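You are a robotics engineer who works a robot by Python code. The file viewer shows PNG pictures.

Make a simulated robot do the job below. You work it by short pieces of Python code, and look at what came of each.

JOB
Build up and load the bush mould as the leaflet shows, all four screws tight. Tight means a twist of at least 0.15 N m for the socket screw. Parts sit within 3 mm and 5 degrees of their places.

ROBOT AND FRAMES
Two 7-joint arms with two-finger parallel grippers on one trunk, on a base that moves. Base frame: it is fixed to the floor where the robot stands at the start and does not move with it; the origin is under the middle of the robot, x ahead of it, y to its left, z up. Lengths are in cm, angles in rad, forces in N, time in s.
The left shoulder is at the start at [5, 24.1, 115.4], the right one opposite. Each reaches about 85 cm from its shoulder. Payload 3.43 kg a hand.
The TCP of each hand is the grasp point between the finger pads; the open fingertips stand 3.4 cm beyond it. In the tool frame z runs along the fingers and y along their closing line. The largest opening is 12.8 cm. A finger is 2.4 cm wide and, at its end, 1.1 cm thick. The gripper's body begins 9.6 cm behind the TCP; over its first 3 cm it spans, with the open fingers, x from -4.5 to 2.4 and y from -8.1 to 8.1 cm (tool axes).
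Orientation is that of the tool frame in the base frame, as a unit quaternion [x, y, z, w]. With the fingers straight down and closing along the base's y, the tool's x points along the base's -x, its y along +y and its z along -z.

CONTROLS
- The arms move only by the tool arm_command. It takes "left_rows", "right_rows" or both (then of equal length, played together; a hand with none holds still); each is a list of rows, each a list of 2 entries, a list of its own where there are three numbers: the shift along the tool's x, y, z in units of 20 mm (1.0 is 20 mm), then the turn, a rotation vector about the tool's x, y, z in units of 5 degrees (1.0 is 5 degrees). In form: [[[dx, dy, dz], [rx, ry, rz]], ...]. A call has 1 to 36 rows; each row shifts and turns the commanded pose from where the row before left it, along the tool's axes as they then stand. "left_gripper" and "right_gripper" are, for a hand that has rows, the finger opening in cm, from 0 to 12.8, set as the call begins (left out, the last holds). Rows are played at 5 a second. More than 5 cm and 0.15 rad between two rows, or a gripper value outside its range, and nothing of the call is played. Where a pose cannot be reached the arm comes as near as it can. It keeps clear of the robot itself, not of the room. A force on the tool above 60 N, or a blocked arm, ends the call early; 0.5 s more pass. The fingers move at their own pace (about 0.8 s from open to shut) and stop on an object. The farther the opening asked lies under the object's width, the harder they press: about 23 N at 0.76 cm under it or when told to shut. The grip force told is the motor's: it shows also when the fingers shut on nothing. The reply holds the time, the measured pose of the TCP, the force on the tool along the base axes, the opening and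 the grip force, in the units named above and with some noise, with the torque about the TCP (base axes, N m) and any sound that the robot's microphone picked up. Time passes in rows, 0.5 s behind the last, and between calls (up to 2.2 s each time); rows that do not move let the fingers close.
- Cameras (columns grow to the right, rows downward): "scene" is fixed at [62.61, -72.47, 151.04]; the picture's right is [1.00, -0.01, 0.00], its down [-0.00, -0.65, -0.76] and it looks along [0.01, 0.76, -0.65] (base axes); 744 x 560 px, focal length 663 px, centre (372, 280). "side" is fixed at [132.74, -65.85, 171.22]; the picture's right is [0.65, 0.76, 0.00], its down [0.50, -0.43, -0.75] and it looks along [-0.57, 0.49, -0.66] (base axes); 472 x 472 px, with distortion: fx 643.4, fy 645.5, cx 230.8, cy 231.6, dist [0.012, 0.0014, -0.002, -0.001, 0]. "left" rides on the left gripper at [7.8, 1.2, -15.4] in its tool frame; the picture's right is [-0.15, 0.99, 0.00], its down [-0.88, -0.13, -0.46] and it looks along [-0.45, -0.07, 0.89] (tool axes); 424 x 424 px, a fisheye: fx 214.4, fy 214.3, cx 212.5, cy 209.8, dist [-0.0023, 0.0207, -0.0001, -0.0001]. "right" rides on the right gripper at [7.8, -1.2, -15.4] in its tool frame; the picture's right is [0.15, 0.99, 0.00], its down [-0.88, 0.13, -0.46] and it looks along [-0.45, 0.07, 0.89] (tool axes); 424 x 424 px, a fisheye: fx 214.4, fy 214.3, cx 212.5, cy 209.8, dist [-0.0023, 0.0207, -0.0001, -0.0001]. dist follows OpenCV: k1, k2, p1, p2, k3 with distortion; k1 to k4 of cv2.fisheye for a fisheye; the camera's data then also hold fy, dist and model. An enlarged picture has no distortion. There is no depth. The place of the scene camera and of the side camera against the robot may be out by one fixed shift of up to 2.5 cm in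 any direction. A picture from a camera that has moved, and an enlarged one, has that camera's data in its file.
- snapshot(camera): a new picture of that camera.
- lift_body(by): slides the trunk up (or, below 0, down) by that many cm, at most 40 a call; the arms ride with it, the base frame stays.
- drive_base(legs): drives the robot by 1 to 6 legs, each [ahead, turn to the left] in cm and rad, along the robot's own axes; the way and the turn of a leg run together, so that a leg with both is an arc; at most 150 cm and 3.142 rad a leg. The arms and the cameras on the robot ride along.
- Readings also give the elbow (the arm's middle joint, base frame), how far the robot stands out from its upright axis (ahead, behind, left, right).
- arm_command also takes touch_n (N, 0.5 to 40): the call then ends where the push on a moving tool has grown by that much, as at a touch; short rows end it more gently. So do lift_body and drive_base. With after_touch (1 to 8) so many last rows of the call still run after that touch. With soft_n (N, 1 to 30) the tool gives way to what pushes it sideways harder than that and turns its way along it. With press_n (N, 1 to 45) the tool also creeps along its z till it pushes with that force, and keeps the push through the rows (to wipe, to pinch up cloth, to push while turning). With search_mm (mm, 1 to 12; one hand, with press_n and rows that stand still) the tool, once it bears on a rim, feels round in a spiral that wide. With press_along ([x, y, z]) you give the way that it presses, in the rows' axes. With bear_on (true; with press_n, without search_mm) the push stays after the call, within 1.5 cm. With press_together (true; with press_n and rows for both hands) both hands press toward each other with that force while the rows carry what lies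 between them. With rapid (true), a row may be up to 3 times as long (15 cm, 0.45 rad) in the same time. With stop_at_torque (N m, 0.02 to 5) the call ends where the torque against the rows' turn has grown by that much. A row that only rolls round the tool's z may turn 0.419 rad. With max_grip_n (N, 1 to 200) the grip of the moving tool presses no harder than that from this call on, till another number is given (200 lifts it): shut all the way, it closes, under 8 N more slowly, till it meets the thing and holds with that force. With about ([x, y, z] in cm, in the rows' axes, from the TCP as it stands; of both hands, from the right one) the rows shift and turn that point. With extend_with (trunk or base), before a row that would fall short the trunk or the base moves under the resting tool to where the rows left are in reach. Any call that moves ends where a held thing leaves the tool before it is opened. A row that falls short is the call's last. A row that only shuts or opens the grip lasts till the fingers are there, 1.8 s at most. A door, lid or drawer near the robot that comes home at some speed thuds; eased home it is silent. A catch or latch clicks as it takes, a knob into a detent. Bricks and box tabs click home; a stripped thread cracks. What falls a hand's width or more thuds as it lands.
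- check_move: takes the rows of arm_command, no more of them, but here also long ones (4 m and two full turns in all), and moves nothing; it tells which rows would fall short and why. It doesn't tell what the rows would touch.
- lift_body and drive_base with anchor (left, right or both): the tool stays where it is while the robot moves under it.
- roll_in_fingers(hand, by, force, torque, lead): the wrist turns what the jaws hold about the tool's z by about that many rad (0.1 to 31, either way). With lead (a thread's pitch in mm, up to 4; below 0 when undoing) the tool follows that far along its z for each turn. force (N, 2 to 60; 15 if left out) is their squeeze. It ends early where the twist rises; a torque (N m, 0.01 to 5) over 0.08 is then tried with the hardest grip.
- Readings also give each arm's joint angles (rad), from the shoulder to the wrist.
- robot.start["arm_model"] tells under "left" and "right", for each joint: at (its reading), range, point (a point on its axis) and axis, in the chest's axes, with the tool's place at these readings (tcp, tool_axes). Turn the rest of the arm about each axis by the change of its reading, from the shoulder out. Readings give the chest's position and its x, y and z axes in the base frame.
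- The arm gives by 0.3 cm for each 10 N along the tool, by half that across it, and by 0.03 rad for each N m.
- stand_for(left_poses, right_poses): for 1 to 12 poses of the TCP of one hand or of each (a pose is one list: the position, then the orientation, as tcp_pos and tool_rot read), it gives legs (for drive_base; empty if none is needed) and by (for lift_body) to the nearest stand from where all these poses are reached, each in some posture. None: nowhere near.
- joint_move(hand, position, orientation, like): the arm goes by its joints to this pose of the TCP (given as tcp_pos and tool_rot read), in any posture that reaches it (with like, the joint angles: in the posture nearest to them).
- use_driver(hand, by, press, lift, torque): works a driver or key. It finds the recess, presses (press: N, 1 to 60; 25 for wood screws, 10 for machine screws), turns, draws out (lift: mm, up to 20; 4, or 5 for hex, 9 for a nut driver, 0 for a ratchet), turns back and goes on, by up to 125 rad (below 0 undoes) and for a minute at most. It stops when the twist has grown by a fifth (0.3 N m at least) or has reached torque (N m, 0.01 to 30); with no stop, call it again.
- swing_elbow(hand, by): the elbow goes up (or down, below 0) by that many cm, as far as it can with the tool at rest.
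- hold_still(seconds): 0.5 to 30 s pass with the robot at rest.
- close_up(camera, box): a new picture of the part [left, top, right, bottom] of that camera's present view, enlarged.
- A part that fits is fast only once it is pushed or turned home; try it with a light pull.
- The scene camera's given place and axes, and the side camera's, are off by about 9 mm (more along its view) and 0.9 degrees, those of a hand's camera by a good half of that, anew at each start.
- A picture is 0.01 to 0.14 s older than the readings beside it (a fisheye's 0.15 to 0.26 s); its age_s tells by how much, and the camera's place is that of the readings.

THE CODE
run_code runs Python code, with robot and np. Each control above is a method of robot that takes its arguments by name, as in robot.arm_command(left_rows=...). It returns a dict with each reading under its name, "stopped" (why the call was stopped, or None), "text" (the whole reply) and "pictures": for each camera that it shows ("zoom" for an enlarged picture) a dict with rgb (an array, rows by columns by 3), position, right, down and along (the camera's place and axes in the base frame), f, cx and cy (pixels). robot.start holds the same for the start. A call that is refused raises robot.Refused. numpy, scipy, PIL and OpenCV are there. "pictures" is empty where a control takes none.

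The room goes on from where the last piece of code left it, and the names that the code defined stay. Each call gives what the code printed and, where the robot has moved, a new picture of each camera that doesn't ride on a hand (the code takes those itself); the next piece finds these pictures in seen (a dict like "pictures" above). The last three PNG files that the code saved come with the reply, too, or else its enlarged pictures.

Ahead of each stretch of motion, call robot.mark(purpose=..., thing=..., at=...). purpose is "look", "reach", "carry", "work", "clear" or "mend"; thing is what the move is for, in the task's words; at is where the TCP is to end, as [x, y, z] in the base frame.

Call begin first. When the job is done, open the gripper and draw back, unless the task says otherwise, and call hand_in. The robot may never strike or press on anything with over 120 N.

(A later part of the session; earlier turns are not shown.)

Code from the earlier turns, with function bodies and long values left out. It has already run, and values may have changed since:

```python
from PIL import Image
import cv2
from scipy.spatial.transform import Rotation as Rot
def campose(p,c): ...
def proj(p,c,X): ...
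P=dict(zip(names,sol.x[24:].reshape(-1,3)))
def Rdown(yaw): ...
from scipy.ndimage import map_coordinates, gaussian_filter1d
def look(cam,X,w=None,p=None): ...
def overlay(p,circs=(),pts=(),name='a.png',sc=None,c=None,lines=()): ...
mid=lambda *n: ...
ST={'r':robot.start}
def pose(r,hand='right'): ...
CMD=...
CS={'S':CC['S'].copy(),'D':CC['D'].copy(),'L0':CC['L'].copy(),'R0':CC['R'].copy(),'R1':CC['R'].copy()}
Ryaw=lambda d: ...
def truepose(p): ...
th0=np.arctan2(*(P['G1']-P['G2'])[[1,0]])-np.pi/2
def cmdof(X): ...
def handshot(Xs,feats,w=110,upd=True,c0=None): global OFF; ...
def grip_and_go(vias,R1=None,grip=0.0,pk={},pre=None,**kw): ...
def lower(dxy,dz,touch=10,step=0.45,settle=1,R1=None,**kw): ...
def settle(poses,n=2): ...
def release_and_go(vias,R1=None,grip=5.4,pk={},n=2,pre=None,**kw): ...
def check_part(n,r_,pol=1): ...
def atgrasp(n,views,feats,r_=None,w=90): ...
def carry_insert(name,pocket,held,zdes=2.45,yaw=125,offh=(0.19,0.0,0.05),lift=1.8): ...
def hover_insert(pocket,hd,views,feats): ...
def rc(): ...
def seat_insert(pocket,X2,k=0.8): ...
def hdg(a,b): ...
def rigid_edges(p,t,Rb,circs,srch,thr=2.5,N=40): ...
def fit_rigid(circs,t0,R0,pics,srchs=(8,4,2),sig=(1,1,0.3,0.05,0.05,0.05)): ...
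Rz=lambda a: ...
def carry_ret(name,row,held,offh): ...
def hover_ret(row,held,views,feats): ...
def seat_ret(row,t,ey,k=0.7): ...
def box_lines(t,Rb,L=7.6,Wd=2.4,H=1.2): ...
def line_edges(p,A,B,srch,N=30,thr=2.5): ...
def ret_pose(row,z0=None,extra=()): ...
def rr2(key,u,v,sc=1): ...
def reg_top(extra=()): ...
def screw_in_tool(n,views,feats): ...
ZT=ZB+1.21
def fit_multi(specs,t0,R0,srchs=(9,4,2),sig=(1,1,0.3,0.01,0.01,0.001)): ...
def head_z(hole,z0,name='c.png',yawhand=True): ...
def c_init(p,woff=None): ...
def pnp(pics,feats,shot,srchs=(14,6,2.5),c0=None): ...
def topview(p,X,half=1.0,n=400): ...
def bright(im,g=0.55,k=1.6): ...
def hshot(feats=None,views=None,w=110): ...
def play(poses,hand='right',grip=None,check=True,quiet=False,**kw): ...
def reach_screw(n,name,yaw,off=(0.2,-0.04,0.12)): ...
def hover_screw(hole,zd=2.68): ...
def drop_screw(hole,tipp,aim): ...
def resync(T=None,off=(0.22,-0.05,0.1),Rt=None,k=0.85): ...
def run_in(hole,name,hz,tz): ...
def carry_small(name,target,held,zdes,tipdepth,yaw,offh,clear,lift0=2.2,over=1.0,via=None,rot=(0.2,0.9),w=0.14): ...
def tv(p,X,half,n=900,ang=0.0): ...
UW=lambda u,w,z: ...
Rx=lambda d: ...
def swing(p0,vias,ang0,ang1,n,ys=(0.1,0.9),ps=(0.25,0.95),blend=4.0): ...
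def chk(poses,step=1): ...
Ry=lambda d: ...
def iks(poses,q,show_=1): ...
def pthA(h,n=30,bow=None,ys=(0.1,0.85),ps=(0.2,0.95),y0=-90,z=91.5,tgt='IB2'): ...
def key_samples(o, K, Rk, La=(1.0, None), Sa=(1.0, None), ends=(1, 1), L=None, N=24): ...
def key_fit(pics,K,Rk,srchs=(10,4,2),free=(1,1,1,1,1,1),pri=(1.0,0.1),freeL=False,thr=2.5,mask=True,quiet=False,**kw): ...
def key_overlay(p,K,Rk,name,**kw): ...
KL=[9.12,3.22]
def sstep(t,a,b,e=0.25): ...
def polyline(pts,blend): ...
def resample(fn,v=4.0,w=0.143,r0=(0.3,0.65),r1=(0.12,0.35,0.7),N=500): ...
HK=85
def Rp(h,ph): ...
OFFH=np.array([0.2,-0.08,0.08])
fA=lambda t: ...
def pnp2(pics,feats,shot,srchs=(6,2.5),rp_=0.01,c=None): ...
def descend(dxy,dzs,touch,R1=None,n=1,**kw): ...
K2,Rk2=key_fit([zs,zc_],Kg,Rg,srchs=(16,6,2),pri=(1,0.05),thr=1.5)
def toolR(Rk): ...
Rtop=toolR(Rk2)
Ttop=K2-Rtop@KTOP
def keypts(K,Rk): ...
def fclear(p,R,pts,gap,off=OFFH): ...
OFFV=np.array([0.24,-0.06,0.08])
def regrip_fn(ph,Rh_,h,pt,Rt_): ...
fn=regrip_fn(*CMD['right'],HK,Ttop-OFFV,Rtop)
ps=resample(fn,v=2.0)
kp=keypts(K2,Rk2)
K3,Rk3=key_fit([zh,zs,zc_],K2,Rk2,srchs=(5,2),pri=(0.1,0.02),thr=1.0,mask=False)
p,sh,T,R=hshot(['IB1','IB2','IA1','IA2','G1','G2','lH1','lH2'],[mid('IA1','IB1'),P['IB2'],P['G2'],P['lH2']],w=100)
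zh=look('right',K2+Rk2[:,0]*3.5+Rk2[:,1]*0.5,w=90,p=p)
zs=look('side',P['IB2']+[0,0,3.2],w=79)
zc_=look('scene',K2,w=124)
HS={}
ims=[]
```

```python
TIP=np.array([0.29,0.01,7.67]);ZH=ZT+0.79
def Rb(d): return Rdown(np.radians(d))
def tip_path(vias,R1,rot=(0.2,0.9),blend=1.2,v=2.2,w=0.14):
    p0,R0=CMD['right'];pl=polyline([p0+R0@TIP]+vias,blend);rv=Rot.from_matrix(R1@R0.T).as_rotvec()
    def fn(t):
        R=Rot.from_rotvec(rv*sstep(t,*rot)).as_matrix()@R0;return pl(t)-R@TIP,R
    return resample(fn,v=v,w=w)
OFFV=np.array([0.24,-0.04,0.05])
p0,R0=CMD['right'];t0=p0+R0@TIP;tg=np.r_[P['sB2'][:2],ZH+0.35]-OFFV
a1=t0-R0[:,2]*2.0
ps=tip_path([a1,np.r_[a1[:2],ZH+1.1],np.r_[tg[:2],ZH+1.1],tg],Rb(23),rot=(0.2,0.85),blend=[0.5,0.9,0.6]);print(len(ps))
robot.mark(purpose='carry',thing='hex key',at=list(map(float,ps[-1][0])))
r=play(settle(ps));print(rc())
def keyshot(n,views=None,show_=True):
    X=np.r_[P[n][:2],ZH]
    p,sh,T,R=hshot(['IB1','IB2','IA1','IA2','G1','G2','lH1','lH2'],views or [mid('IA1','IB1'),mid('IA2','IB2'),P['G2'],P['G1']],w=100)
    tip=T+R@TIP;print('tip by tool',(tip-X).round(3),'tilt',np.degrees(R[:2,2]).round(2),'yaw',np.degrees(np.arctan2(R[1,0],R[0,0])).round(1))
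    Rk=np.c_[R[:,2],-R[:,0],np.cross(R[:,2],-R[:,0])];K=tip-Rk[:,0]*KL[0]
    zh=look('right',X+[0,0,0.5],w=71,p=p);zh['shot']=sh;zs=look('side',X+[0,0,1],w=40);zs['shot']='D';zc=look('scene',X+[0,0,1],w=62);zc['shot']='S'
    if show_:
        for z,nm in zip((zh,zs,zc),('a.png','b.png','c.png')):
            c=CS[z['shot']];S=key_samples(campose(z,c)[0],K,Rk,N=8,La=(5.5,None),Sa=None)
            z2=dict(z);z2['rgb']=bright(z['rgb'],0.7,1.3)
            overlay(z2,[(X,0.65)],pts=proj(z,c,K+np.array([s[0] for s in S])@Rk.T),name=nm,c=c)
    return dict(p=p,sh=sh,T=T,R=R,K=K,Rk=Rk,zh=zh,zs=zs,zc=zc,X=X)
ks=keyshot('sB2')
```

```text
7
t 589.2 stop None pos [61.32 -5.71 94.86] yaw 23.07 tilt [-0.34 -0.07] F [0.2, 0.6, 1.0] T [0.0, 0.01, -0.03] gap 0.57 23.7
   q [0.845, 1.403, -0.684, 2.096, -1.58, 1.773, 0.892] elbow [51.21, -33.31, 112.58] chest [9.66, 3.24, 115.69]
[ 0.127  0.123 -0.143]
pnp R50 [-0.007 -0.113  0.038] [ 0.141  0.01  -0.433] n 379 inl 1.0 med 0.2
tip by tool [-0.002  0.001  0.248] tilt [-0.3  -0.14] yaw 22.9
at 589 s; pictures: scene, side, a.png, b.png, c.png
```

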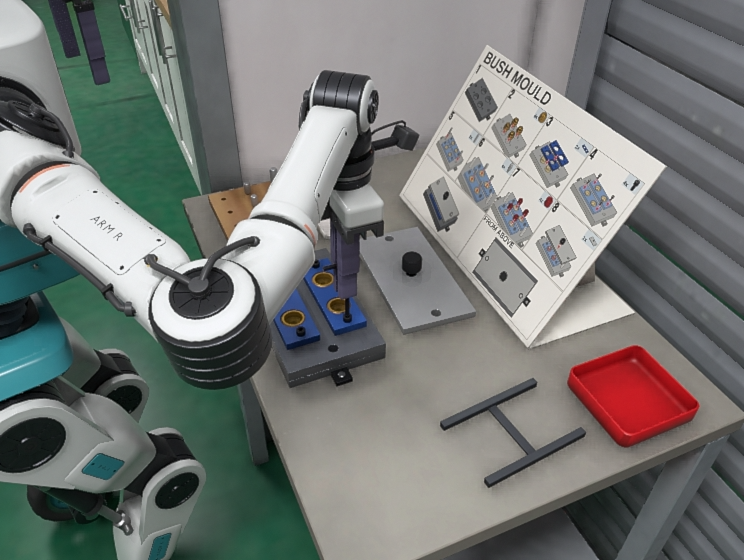

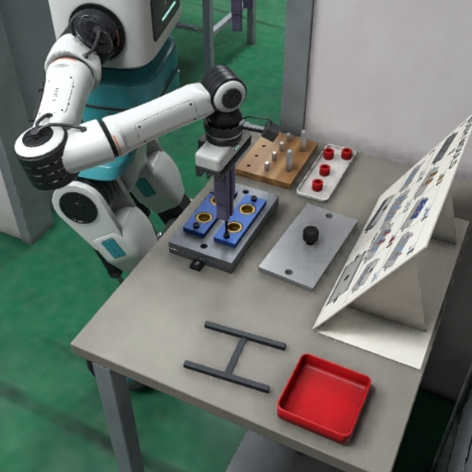

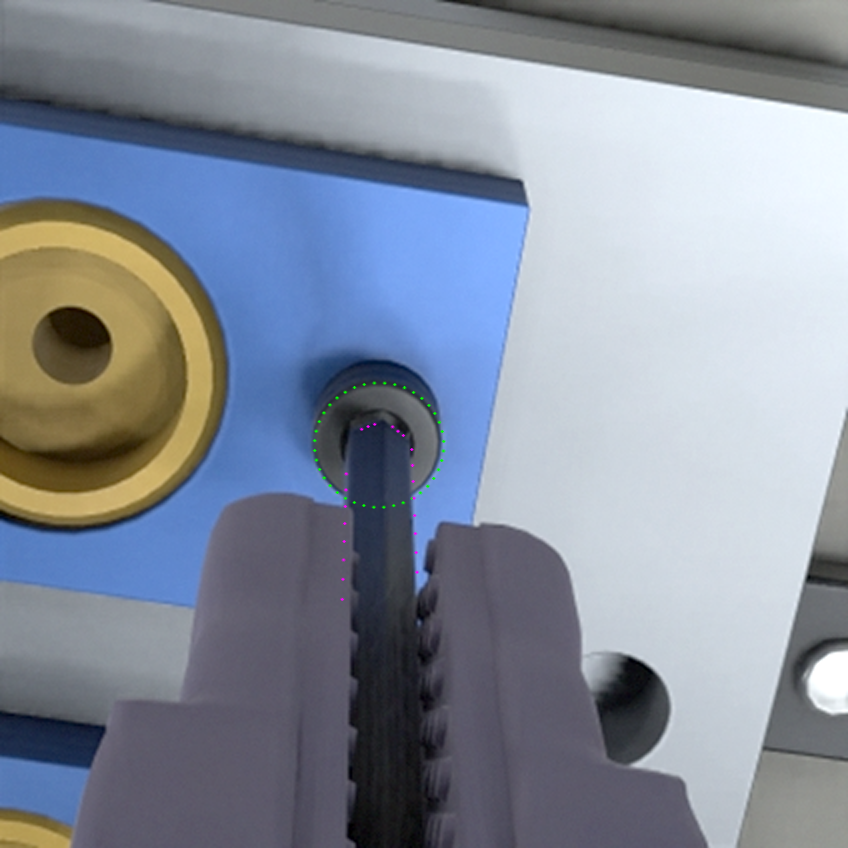

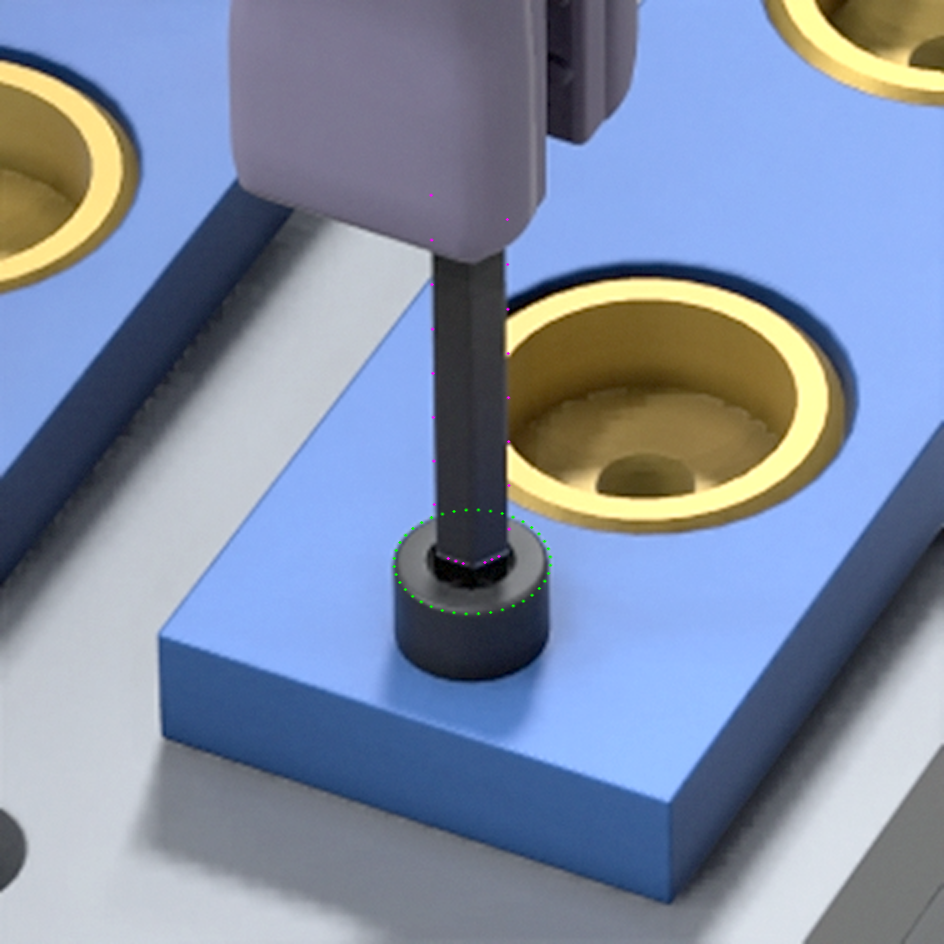

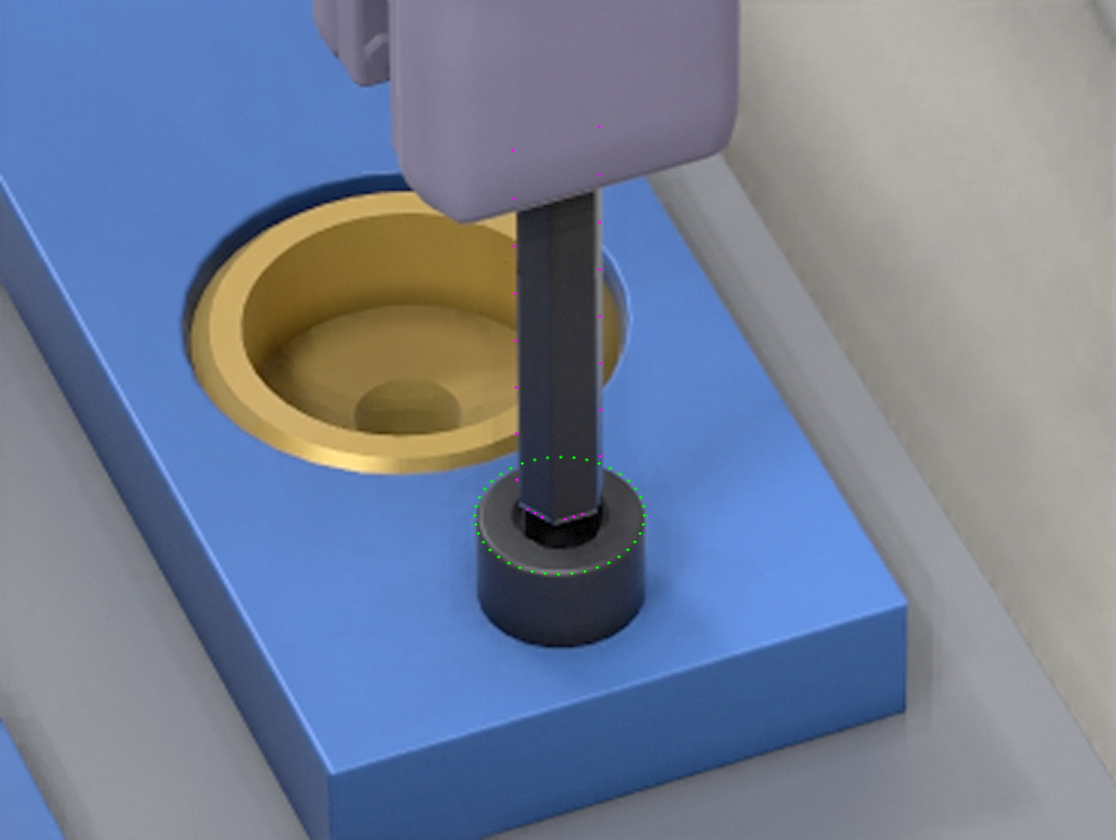

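```python
robot.mark(purpose='work',thing='socket screw',at=list(map(float,CMD['right'][0]-[0,0,0.7])))
z0=pose(ST['r'])[0][2]
r=descend((0,0.0),[0.12,0.13,0.13,0.13,0.13,0.12,0.1],5.0)
print(rc(),pose(r)[0][2]-z0)
ks=keyshot('sB2')
```

```text
t 591.0 stop None pos [61.29 -5.69 94.19] yaw 23.07 tilt [-0.22 -0.05] F [0.6, -0.9, 2.3] T [-0.03, -0.02, -0.01] gap 0.57 22.3
   q [0.827, 1.408, -0.693, 2.098, -1.592, 1.749, 0.89] elbow [51.33, -33.43, 112.34] chest [9.64, 3.24, 115.7]
[0.097 0.143 0.047] -0.6700000000000017
pnp R51 [-0.021  0.025  0.049] [-0.007 -0.152 -1.342] n 375 inl 1.0 med 0.17
tip by tool [-0.01   0.011 -0.453] tilt [-0.2  -0.09] yaw 22.9
at 591 s; pictures: scene, side, a.png, b.png, c.png
```

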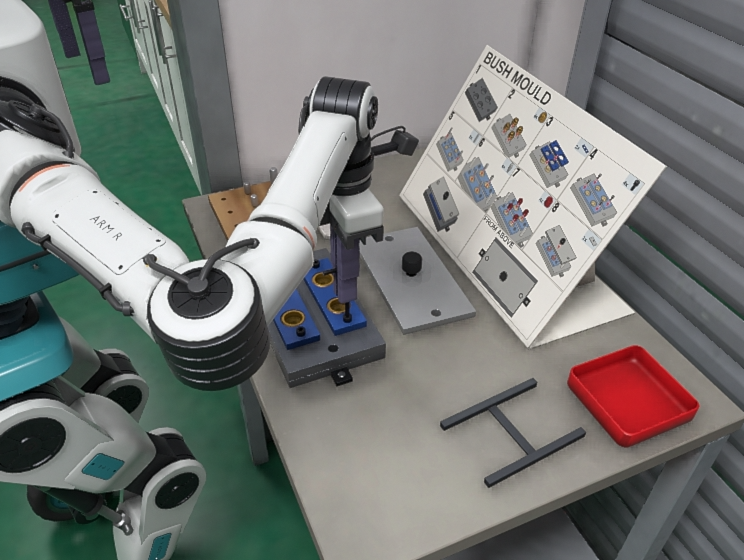

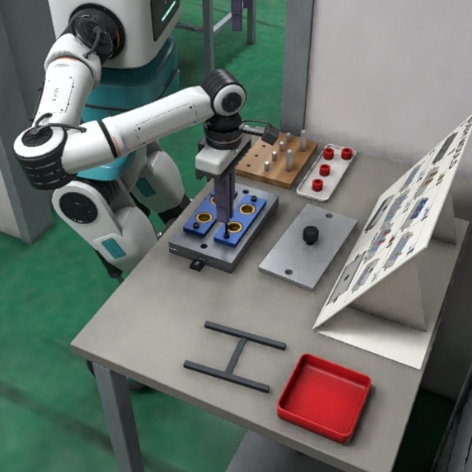

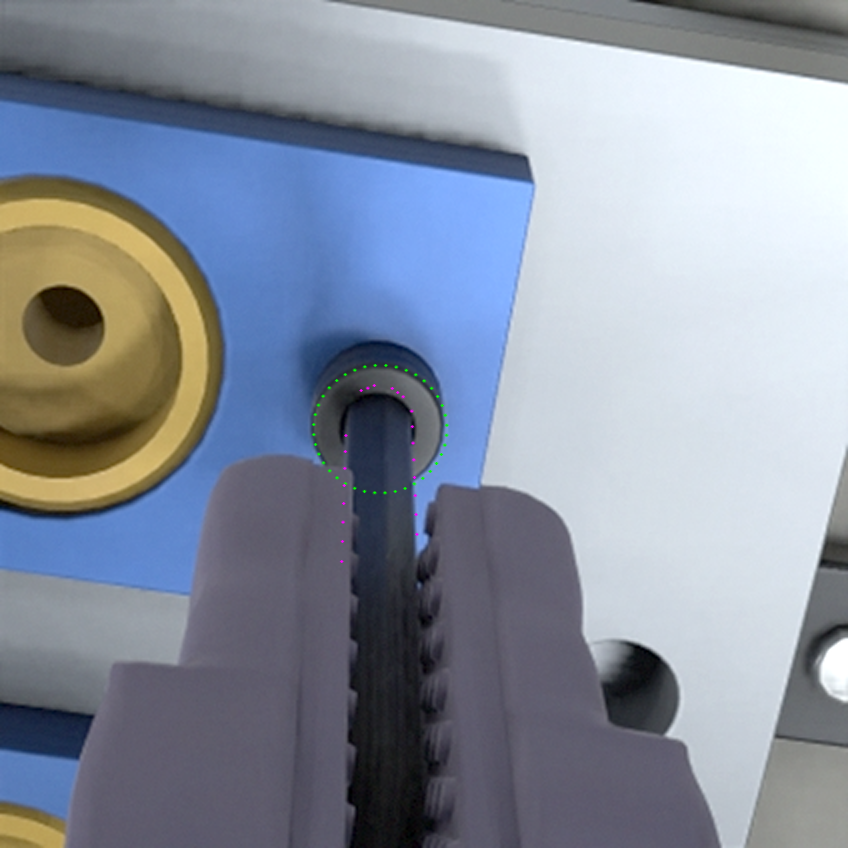

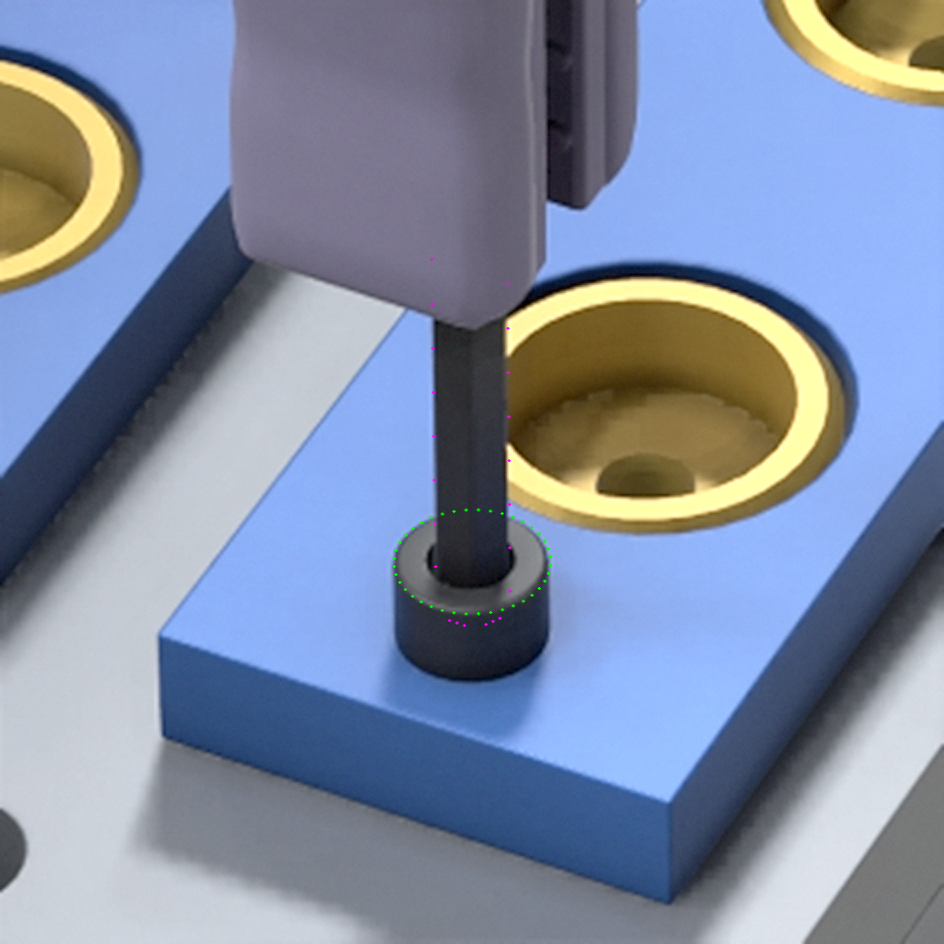

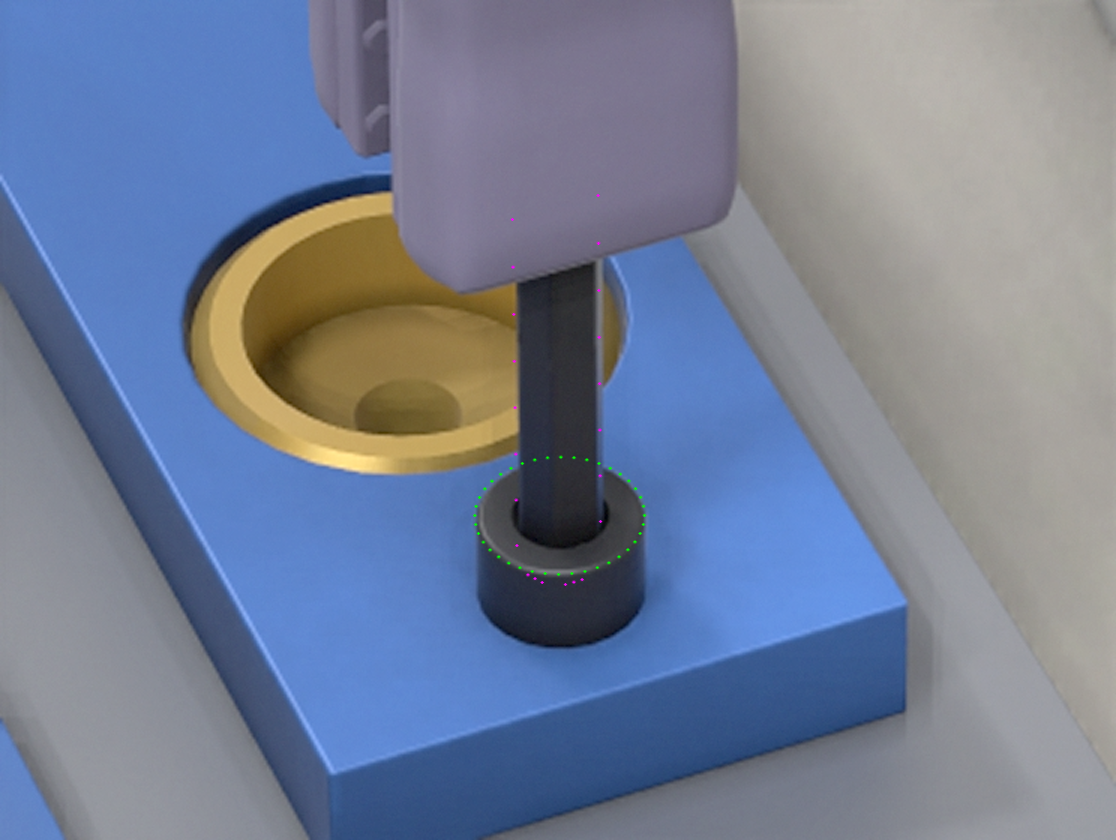

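```python
def turn(steps,tq=0.3,n=0,**kw):
    p0,R0=CMD['right'];t0=p0+R0@TIP;ps=[]
    for a in np.cumsum(steps):
        R=Rz(-np.radians(a))@R0;ps.append((t0-R@TIP-[0,0,0.125*a/360],R))
    r=play(settle(ps,n),stop_at_torque=tq,**kw)
    print('turned',np.degrees(Rot.from_matrix(CMD['right'][1]@R0.T).as_rotvec()).round(1));return r
r=turn([1.5]*30,0.3)
print(r['text'][:900])
ks=keyshot('sB2')
```

```text
t 595.5 stop stopped in row 13 (right hand): the torque grew by the amount asked; the commanded pose is now the measured one pos [61.28 -5.66 94.24] yaw 6.42 tilt [-0.13  0.34] F [1.0, 1.1, 0.1] T [0.01, -0.03, 0.14] gap 0.58 23.0
   q [0.82, 1.414, -0.686, 2.103, -1.588, 1.738, 1.176] elbow [51.25, -33.51, 112.69] chest [9.66, 3.24, 115.69]
turned [  0.    0.  -16.6]
clock: 595.5
left_tcp_pos: [16.68, 38.14, 106.76]
left_tool_rot: [-0.32, 0.948, 0.0, 0.001]
left_force: [0.7, 0.5, -0.3]
left_ft_torque: [-0.01, 0.0, -0.02]
left_finger_gap: 12.81
left_finger_force: 0.1
left_joint angles: [-0.276, 2.152, 0.794, 2.391, 2.272, -1.445, 1.087]
left_elbow: [-11.13, 49.49, 132.59]
right_tcp_pos: [61.28, -5.66, 94.24]
right_tool_rot: [0.998, 0.056, -0.001, -0.003]
right_force: [1.0, 1.1, 0.1]
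right_ft_torque: [0.01, -0.03, 0.14]
right_finger_gap: 0.58
right_finger_force: 23.0
right_joint angles: [0.82, 1.414, -0.686, 2.103, -1.588, 1.738, 1.176]
right_elbow: [51.25, -33.51, 112.69]
right joints allow a turn about the tool's z of: [1.745, -4.189]
trunk travel left (down, up): [-32.8, 7.3]
robot x, y, heading: [10.22, 3.1, 0.652]
stands out: [44.9, 28.0, 56.1, 61.2]
chest position: [9.66, 3.24, 115.69]
chest axes: [[0.7949, 0.6068, 0.0], [-0.6068, 0.7949, 0.0], [
pnp R52 [-0.058  0.014 -0.061] [ 0.082  1.011 -0.296] n 355 inl 0.98 med 0.18
tip by tool [-0.037  0.034 -0.416] tilt [-0.1  0.3] yaw 6.4
at 596 s; pictures: scene, side, a.png, b.png, c.png
```

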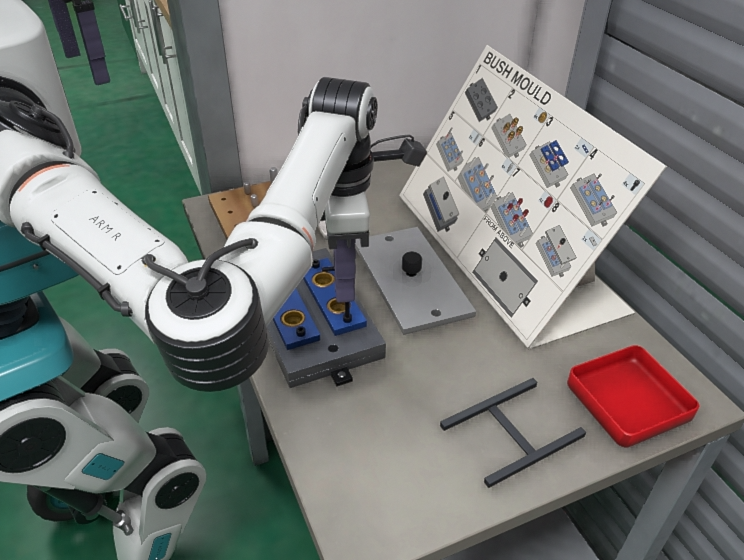

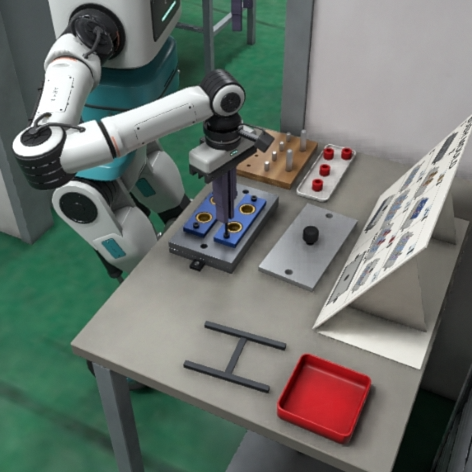

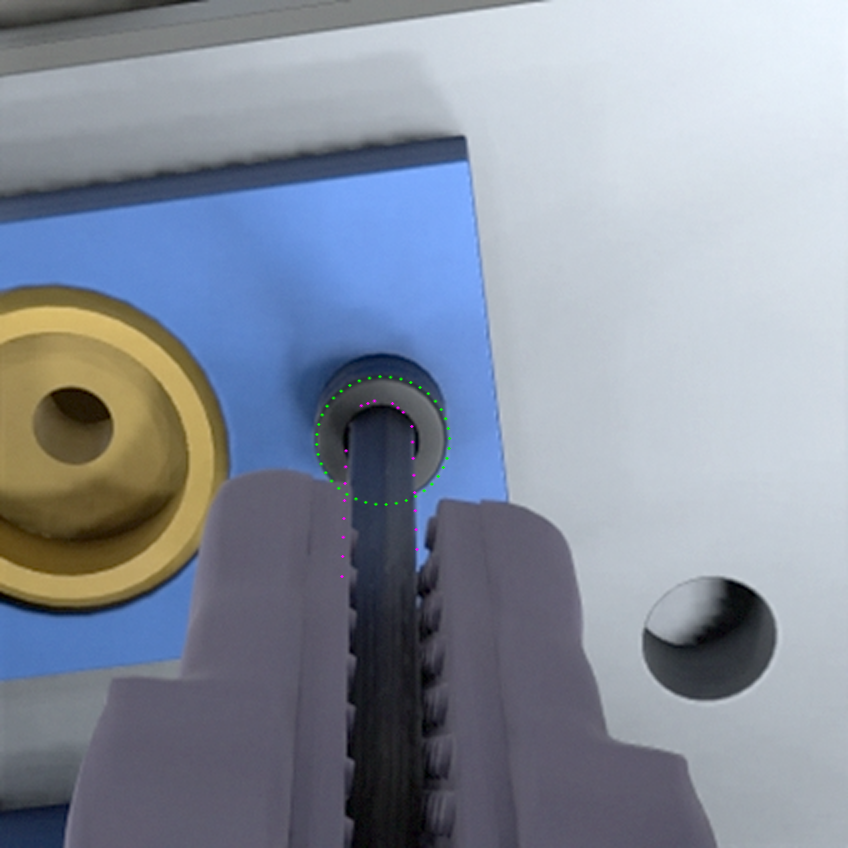

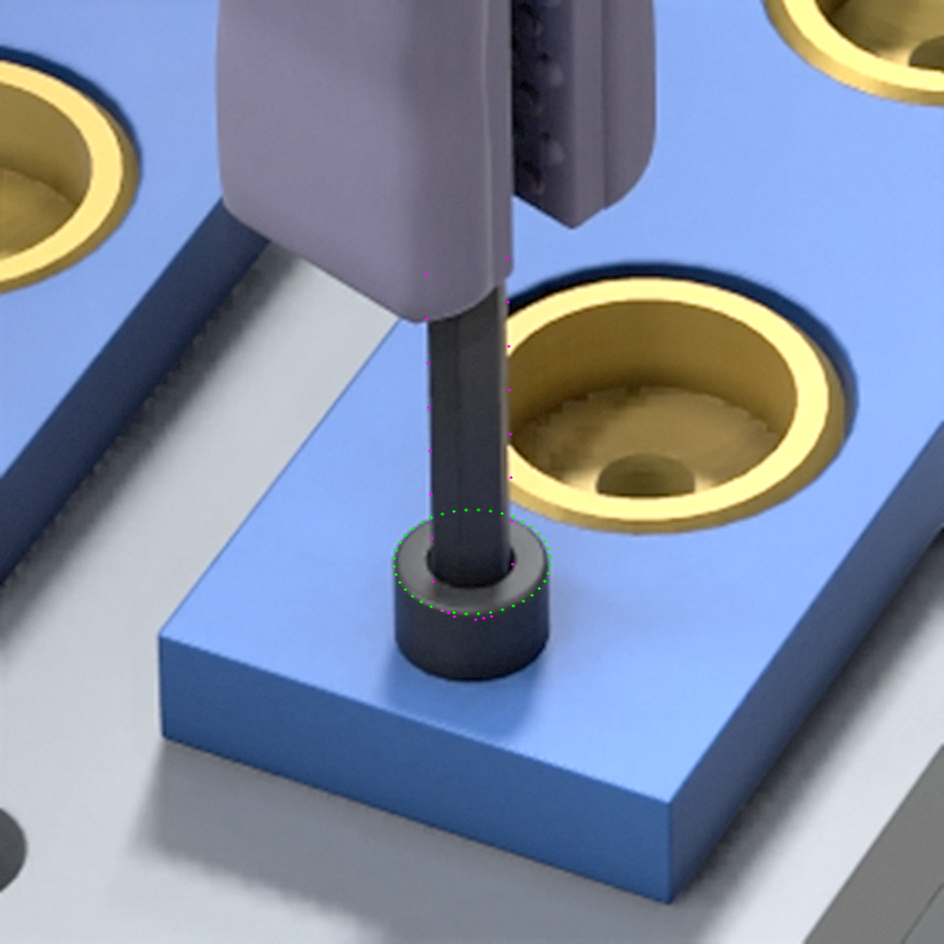

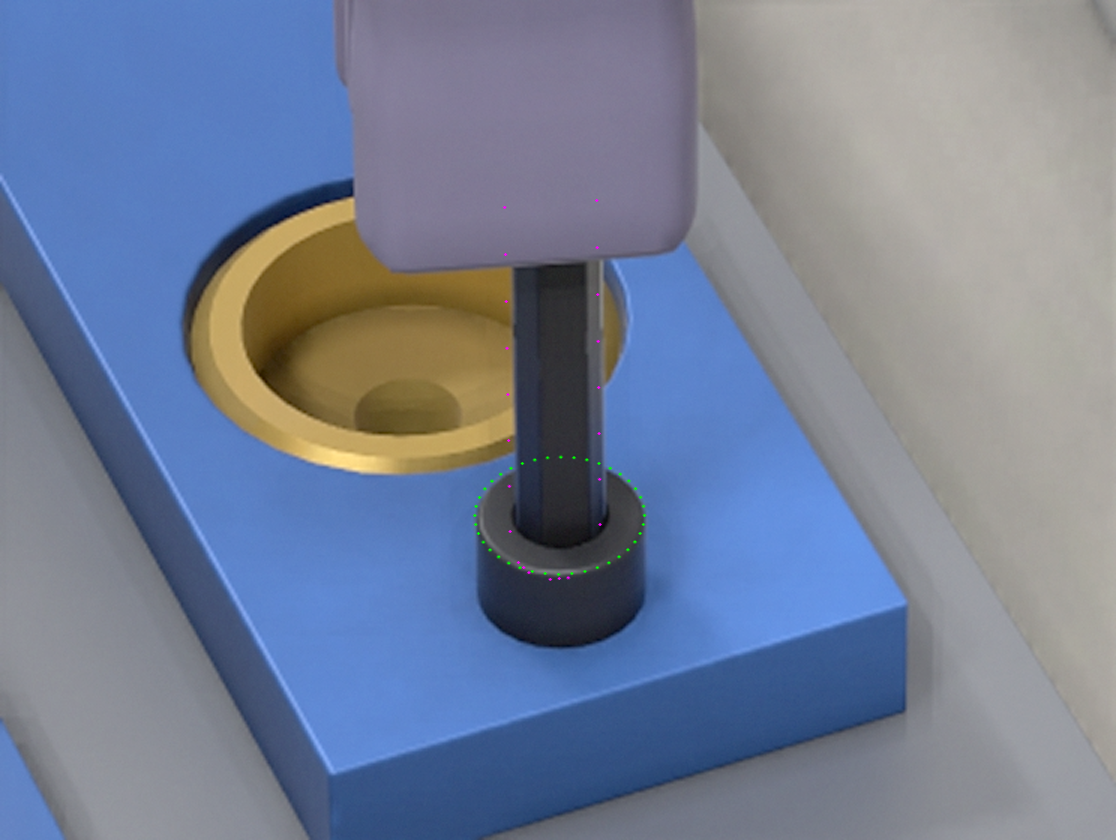

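```python
pr,Rr=pose(ST['r']);print(np.degrees(np.arctan2(CMD['right'][1][1,0],CMD['right'][1][0,0])))
r=turn([0.6]*3,0.35,n=3)
print([l for l in r['text'].split('\n') if 'mean' in l or 'right_f' in l])
```

```text
6.4250000000000025
t 597.2 stop None pos [61.28 -5.65 94.24] yaw 4.47 tilt [-0.13  0.45] F [0.0, -0.7, 0.3] T [0.0, -0.04, 0.26] gap 0.59 23.0
   q [0.819, 1.415, -0.686, 2.103, -1.587, 1.737, 1.211] elbow [51.25, -33.51, 112.69] chest [9.67, 3.23, 115.69]
turned [ 0.   0.  -1.8]
['left_mean force: [-0.09, 0.06, 0.31]', 'right_force: [0.0, -0.7, 0.3]', 'right_mean force: [0.13, -0.15, 0.38]', 'right_ft_torque: [0.0, -0.04, 0.26]', 'right_finger_gap: 0.59', 'right_finger_force: 23.0']
at 597 s; pictures: scene, side
```

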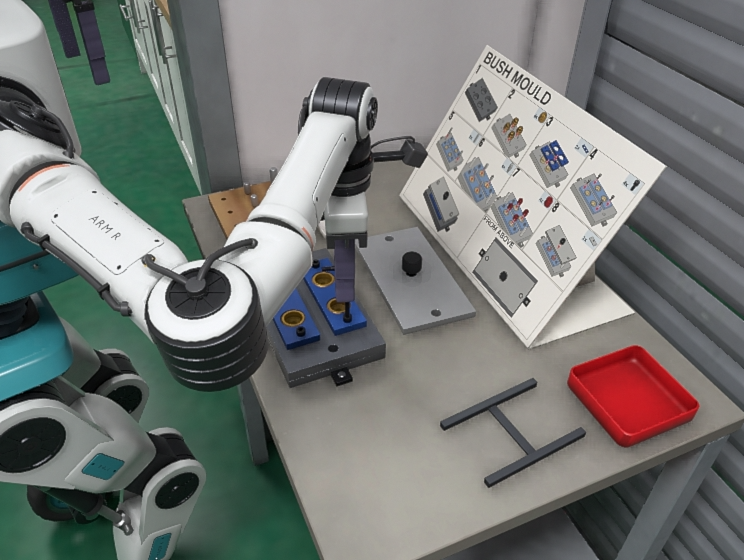

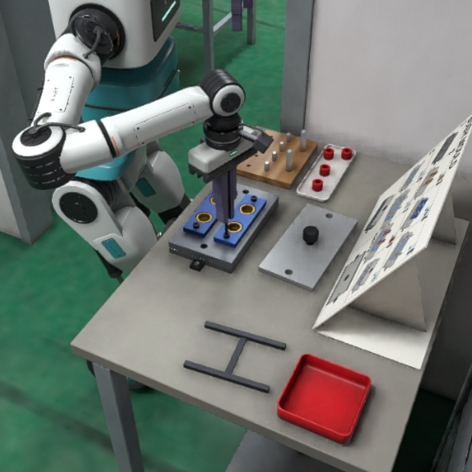

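```python
TQ={'sB2':0.26}
def hexangle(z,X,show_=False):
    n=420;half=0.8;im=tv(z,X,half,n).astype(float).mean(2);sc=(n-1)/(2*half)
    a=np.radians(np.arange(0,360,2.));best=None
    g=cv2.GaussianBlur(im,(0,0),1.5)
    samp=lambda cx,cy,r:map_coordinates(g,[(n-1)/2-sc*(cy+r*np.sin(a)),(n-1)/2+sc*(cx+r*np.cos(a))],order=1)
    for cx in np.arange(-0.08,0.081,0.01):
        for cy in np.arange(-0.08,0.081,0.01):
            s=np.abs(samp(cx,cy,0.385)-samp(cx,cy,0.35)).mean()+np.minimum(np.abs(samp(cx,cy,0.665)-samp(cx,cy,0.61)),25).mean()
            if best is None or s>best[0]: best=(s,cx,cy)
    _,cx,cy=best;o,_=campose(z,CS[z['shot']]);v=(o-X)[:2]/(o-X)[2]
    cx2,cy2=cx-v[0]*0.035,cy-v[1]*0.035
    pr=np.log(np.mean([samp(cx2,cy2,r) for r in(0.315,0.325,0.335)],0)+5)
    far=(np.cos(a-np.arctan2(-v[1],-v[0]))>-0.2);pr=pr-gaussian_filter1d(pr,15,mode='wrap')
    c6=(pr*far*np.exp(6j*a)).sum();ang=(np.degrees(np.angle(-c6))/6)%60
    return round(ang,1),round(abs(c6)/far.sum(),3),(round(cx,2),round(cy,2))
p,sh,T,R=hshot(['IB1','IB2','IA1','IA2','G1','G2','lH1','lH2'],[mid('IA1','IB1'),mid('IA2','IB2'),P['G2'],P['G1']],w=100)
ims=[]
for n in('sA2','sB1','sA1'):
    X=np.r_[P[n][:2],ZH];z=look('right',X,w=71,p=p);z['shot']=sh;ims.append(bright(tv(z,X,0.8,420),0.6,1.8));print(n,hexangle(z,X),hexangle(HS[n],X))
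print('B2 before',hexangle(HS['sB2'],np.r_[P['sB2'][:2],ZH]))
X=np.r_[P['sA2'][:2],ZH];z=look('side',X,w=40);z['shot']='D';ims.append(bright(tv(z,X,0.8,420),0.6,1.8));print('side A2',hexangle(z,X))
Image.fromarray(np.vstack([np.hstack(ims[:2]),np.hstack(ims[2:])])).save('c.png')
```

```text
pnp R53 [-0.067 -0.052 -0.057] [ 0.35   2.504 -0.469] n 364 inl 0.98 med 0.19
sA2 (np.float64(26.3), np.float64(0.021), (np.float64(0.02), np.float64(0.01))) (np.float64(42.2), np.float64(0.001), (np.float64(0.02), np.float64(0.07)))
sB1 (np.float64(48.0), np.float64(0.031), (np.float64(-0.01), np.float64(-0.0))) (np.float64(46.5), np.float64(0.045), (np.float64(-0.0), np.float64(0.01)))
sA1 (np.float64(41.4), np.float64(0.046), (np.float64(-0.01), np.float64(-0.0))) (np.float64(53.0), np.float64(0.065), (np.float64(-0.0), np.float64(0.02)))
B2 before (np.float64(26.1), np.float64(0.111), (np.float64(-0.01), np.float64(0.02)))
side A2 (np.float64(21.9), np.float64(0.037), (np.float64(-0.02), np.float64(-0.0)))
at 597 s; pictures: c.png
```

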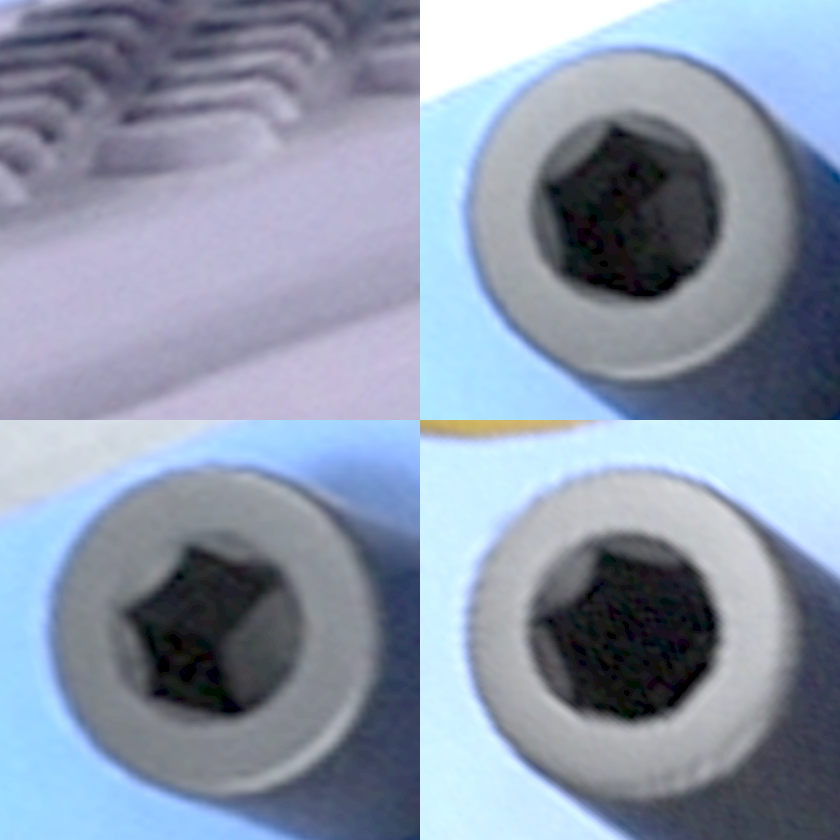

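```python
def next_screw(n,hd,back=4.0,offv=None,hover=0.3):
    p0,R0=CMD['right'];t0=p0+R0@TIP;R1=Rz(np.radians(back))@R0
    pre=[(t0-R1@TIP,R1),(t0+[0,0,0.55]-R1@TIP,R1)]
    tg=np.r_[P[n][:2],ZH+hover]-(OFFV if offv is None else offv);zt=ZH+1.3
    keep=CMD['right'];CMD['right']=pre[-1]
    ps=tip_path([np.r_[t0[:2],zt],np.r_[tg[:2],zt],tg],Rb(hd),rot=(0.05,0.85),blend=[1.0,0.9],v=3.0);CMD['right']=keep
    robot.mark(purpose='carry',thing='hex key',at=list(map(float,ps[-1][0])))
    r=play(settle(pre+ps));print(len(ps),rc());return r
r=next_screw('sA2',52)
ks=keyshot('sA2')
```

```text
t 600.1 stop None pos [55.07 -8.54 95.  ] yaw 51.85 tilt [-0.25  0.26] F [0.4, -0.6, -0.3] T [-0.02, -0.05, -0.05] gap 0.58 23.7
   q [0.771, 1.67, -0.691, 2.346, -1.456, 1.578, 0.457] elbow [46.99, -37.41, 118.15] chest [9.66, 3.23, 115.69]
10 [0.051 0.054 0.047]
pnp R54 [ 0.024 -0.048 -0.07 ] [ 0.087 -0.175 -0.539] n 373 inl 0.97 med 0.17
tip by tool [-0.011  0.109  0.37 ] tilt [-0.27  0.25] yaw 51.8
at 600 s; pictures: scene, side, a.png, b.png, c.png
```

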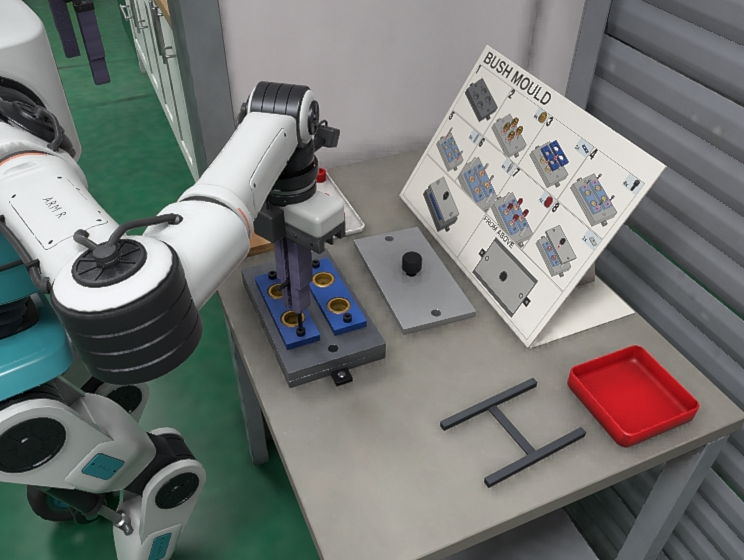

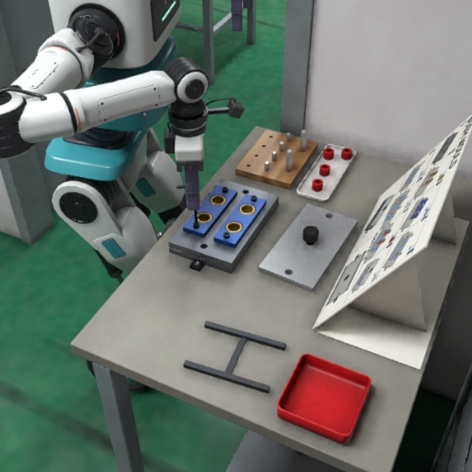

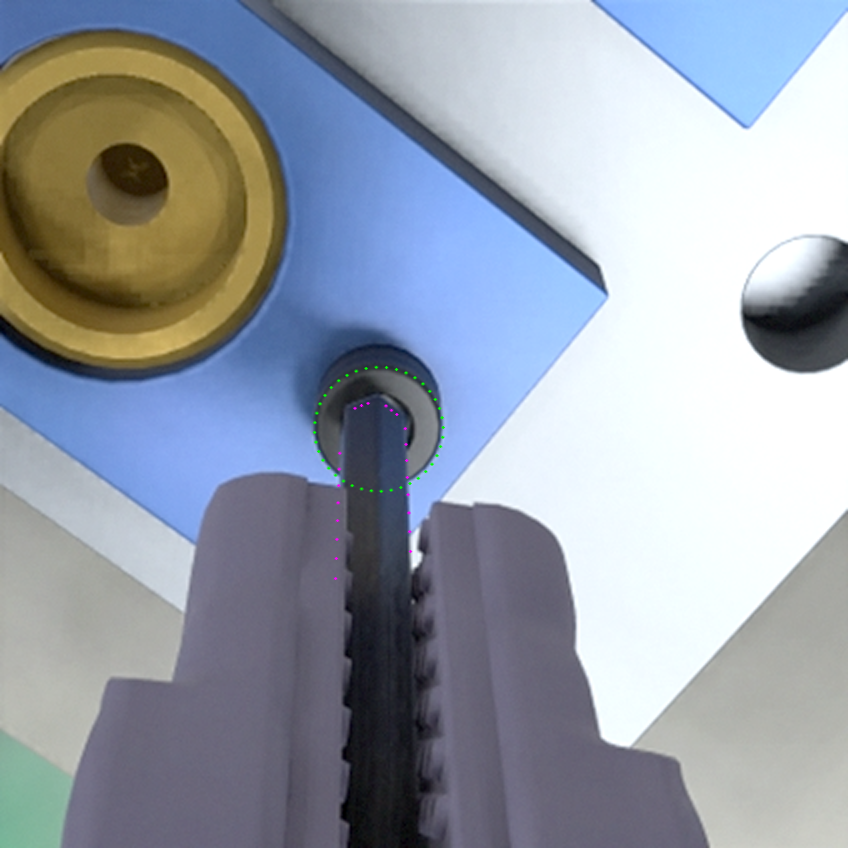

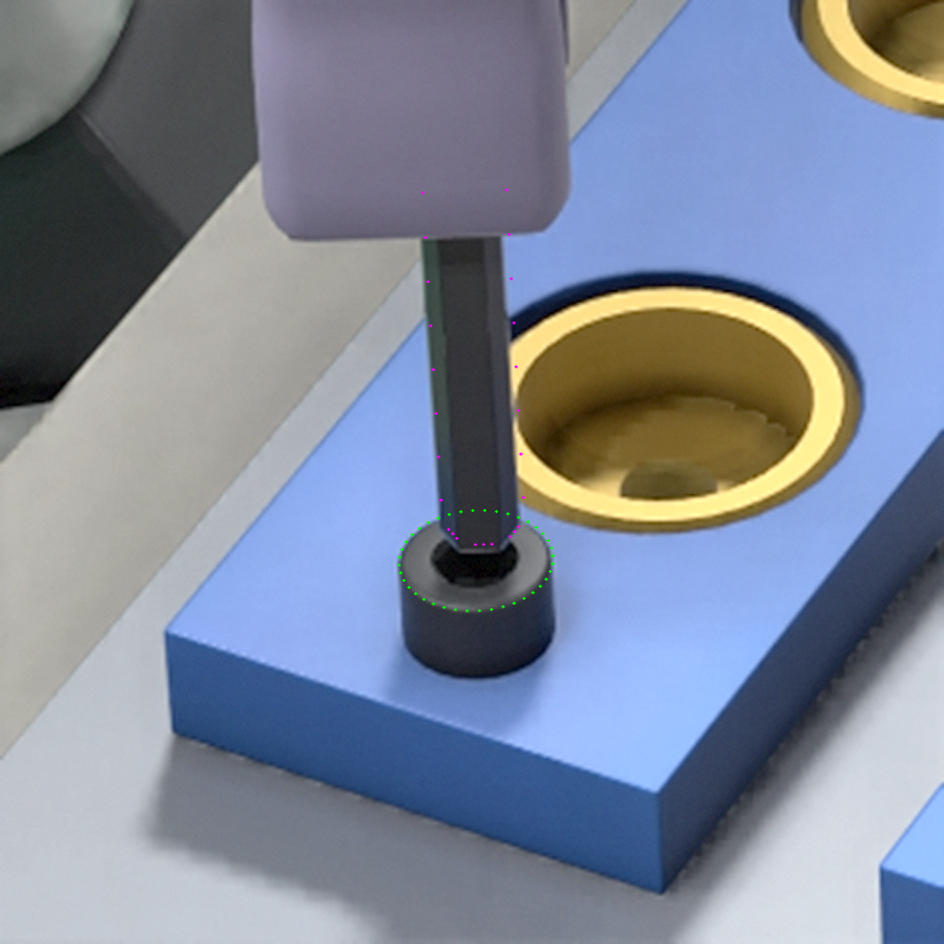

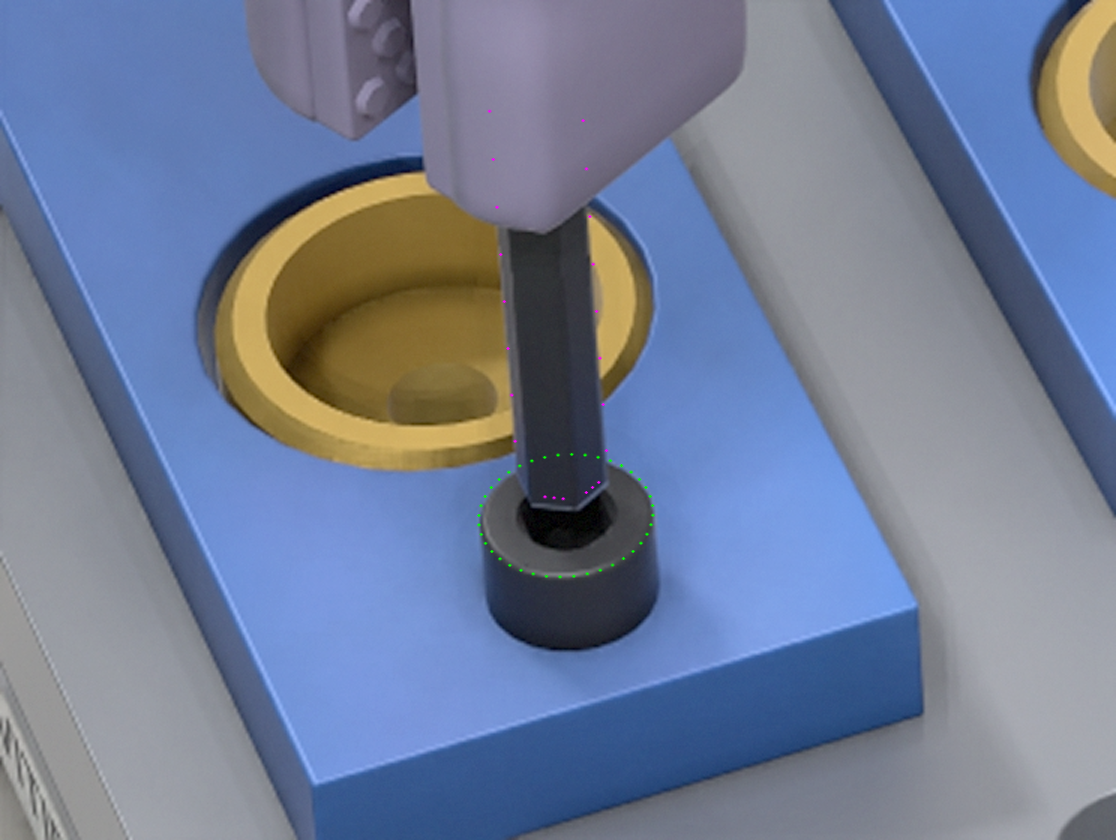

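```python
def tipfit(ks):
    for z in(ks['zh'],ks['zs'],ks['zc']): z['kw']=dict(La=(6.6,8.2) if z['k']!='R' else (6.8,8.3),Sa=None,ends=(0,0))
    K,Rk=key_fit([ks['zh'],ks['zs'],ks['zc']],ks['K'],ks['Rk'],srchs=(5,2),free=(1,1,0,0,0,0),pri=(0.2,0.01),thr=1.5,mask=False)
    e=K+Rk[:,0]*KL[0]-ks['X'];print('tip err',e.round(3));return e
def insert_and_turn(e,hgt):
    robot.mark(purpose='work',thing='socket screw',at=list(map(float,CMD['right'][0]-[e[0],e[1],hgt+0.45])))
    z0=pose(ST['r'])[0][2];d=hgt+0.45+0.1
    r=descend(-e[:2],[0.08]+[(d-0.08)/6]*6,5.0);dep=z0-pose(r)[0][2]-hgt;print('depth',round(dep,2))
    if dep<0.33: return r
    return turn([1.5]*6+[1.2]*28,0.33)
e=tipfit(ks)
r=insert_and_turn(e,0.32)
ks=keyshot('sA2')
```

```text
keyfit d [-0.011 -0.032  0.   ] rot [ 0. -0. -0.] dL [0. 0.] [(29, 0.97, 0.25), (45, 0.62, 0.62), (37, 0.59, 0.73)]
tip err [-0.023  0.076  0.37 ]
t 601.9 stop None pos [55.03 -8.55 94.22] yaw 51.85 tilt [-0.25  0.26] F [-1.2, 0.6, -0.4] T [0.01, 0.03, 0.0] gap 0.58 22.7
   q [0.757, 1.677, -0.71, 2.349, -1.475, 1.548, 0.454] elbow [46.8, -37.73, 117.92] chest [9.66, 3.24, 115.69]
depth 0.46
t 608.8 stop stopped in row 16 (right hand): the torque grew by the amount asked; the commanded pose is now the measured one pos [55.1  -8.51 94.26] yaw 32.05 tilt [-0.46  0.35] F [0.8, 0.2, 0.0] T [0.04, -0.01, 0.26] gap 0.59 22.6
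   q [0.747, 1.676, -0.7, 2.349, -1.471, 1.546, 0.799] elbow [46.96, -37.7, 118.07] chest [9.67, 3.24, 115.69]
turned [  0.    0.  -19.9]
pnp R55 [ 0.012 -0.072 -0.041] [-0.043  0.31   0.103] n 405 inl 0.97 med 0.17
tip by tool [-0.051  0.017 -0.438] tilt [-0.36  0.44] yaw 32.0
at 609 s; pictures: scene, side, a.png, b.png, c.png
```

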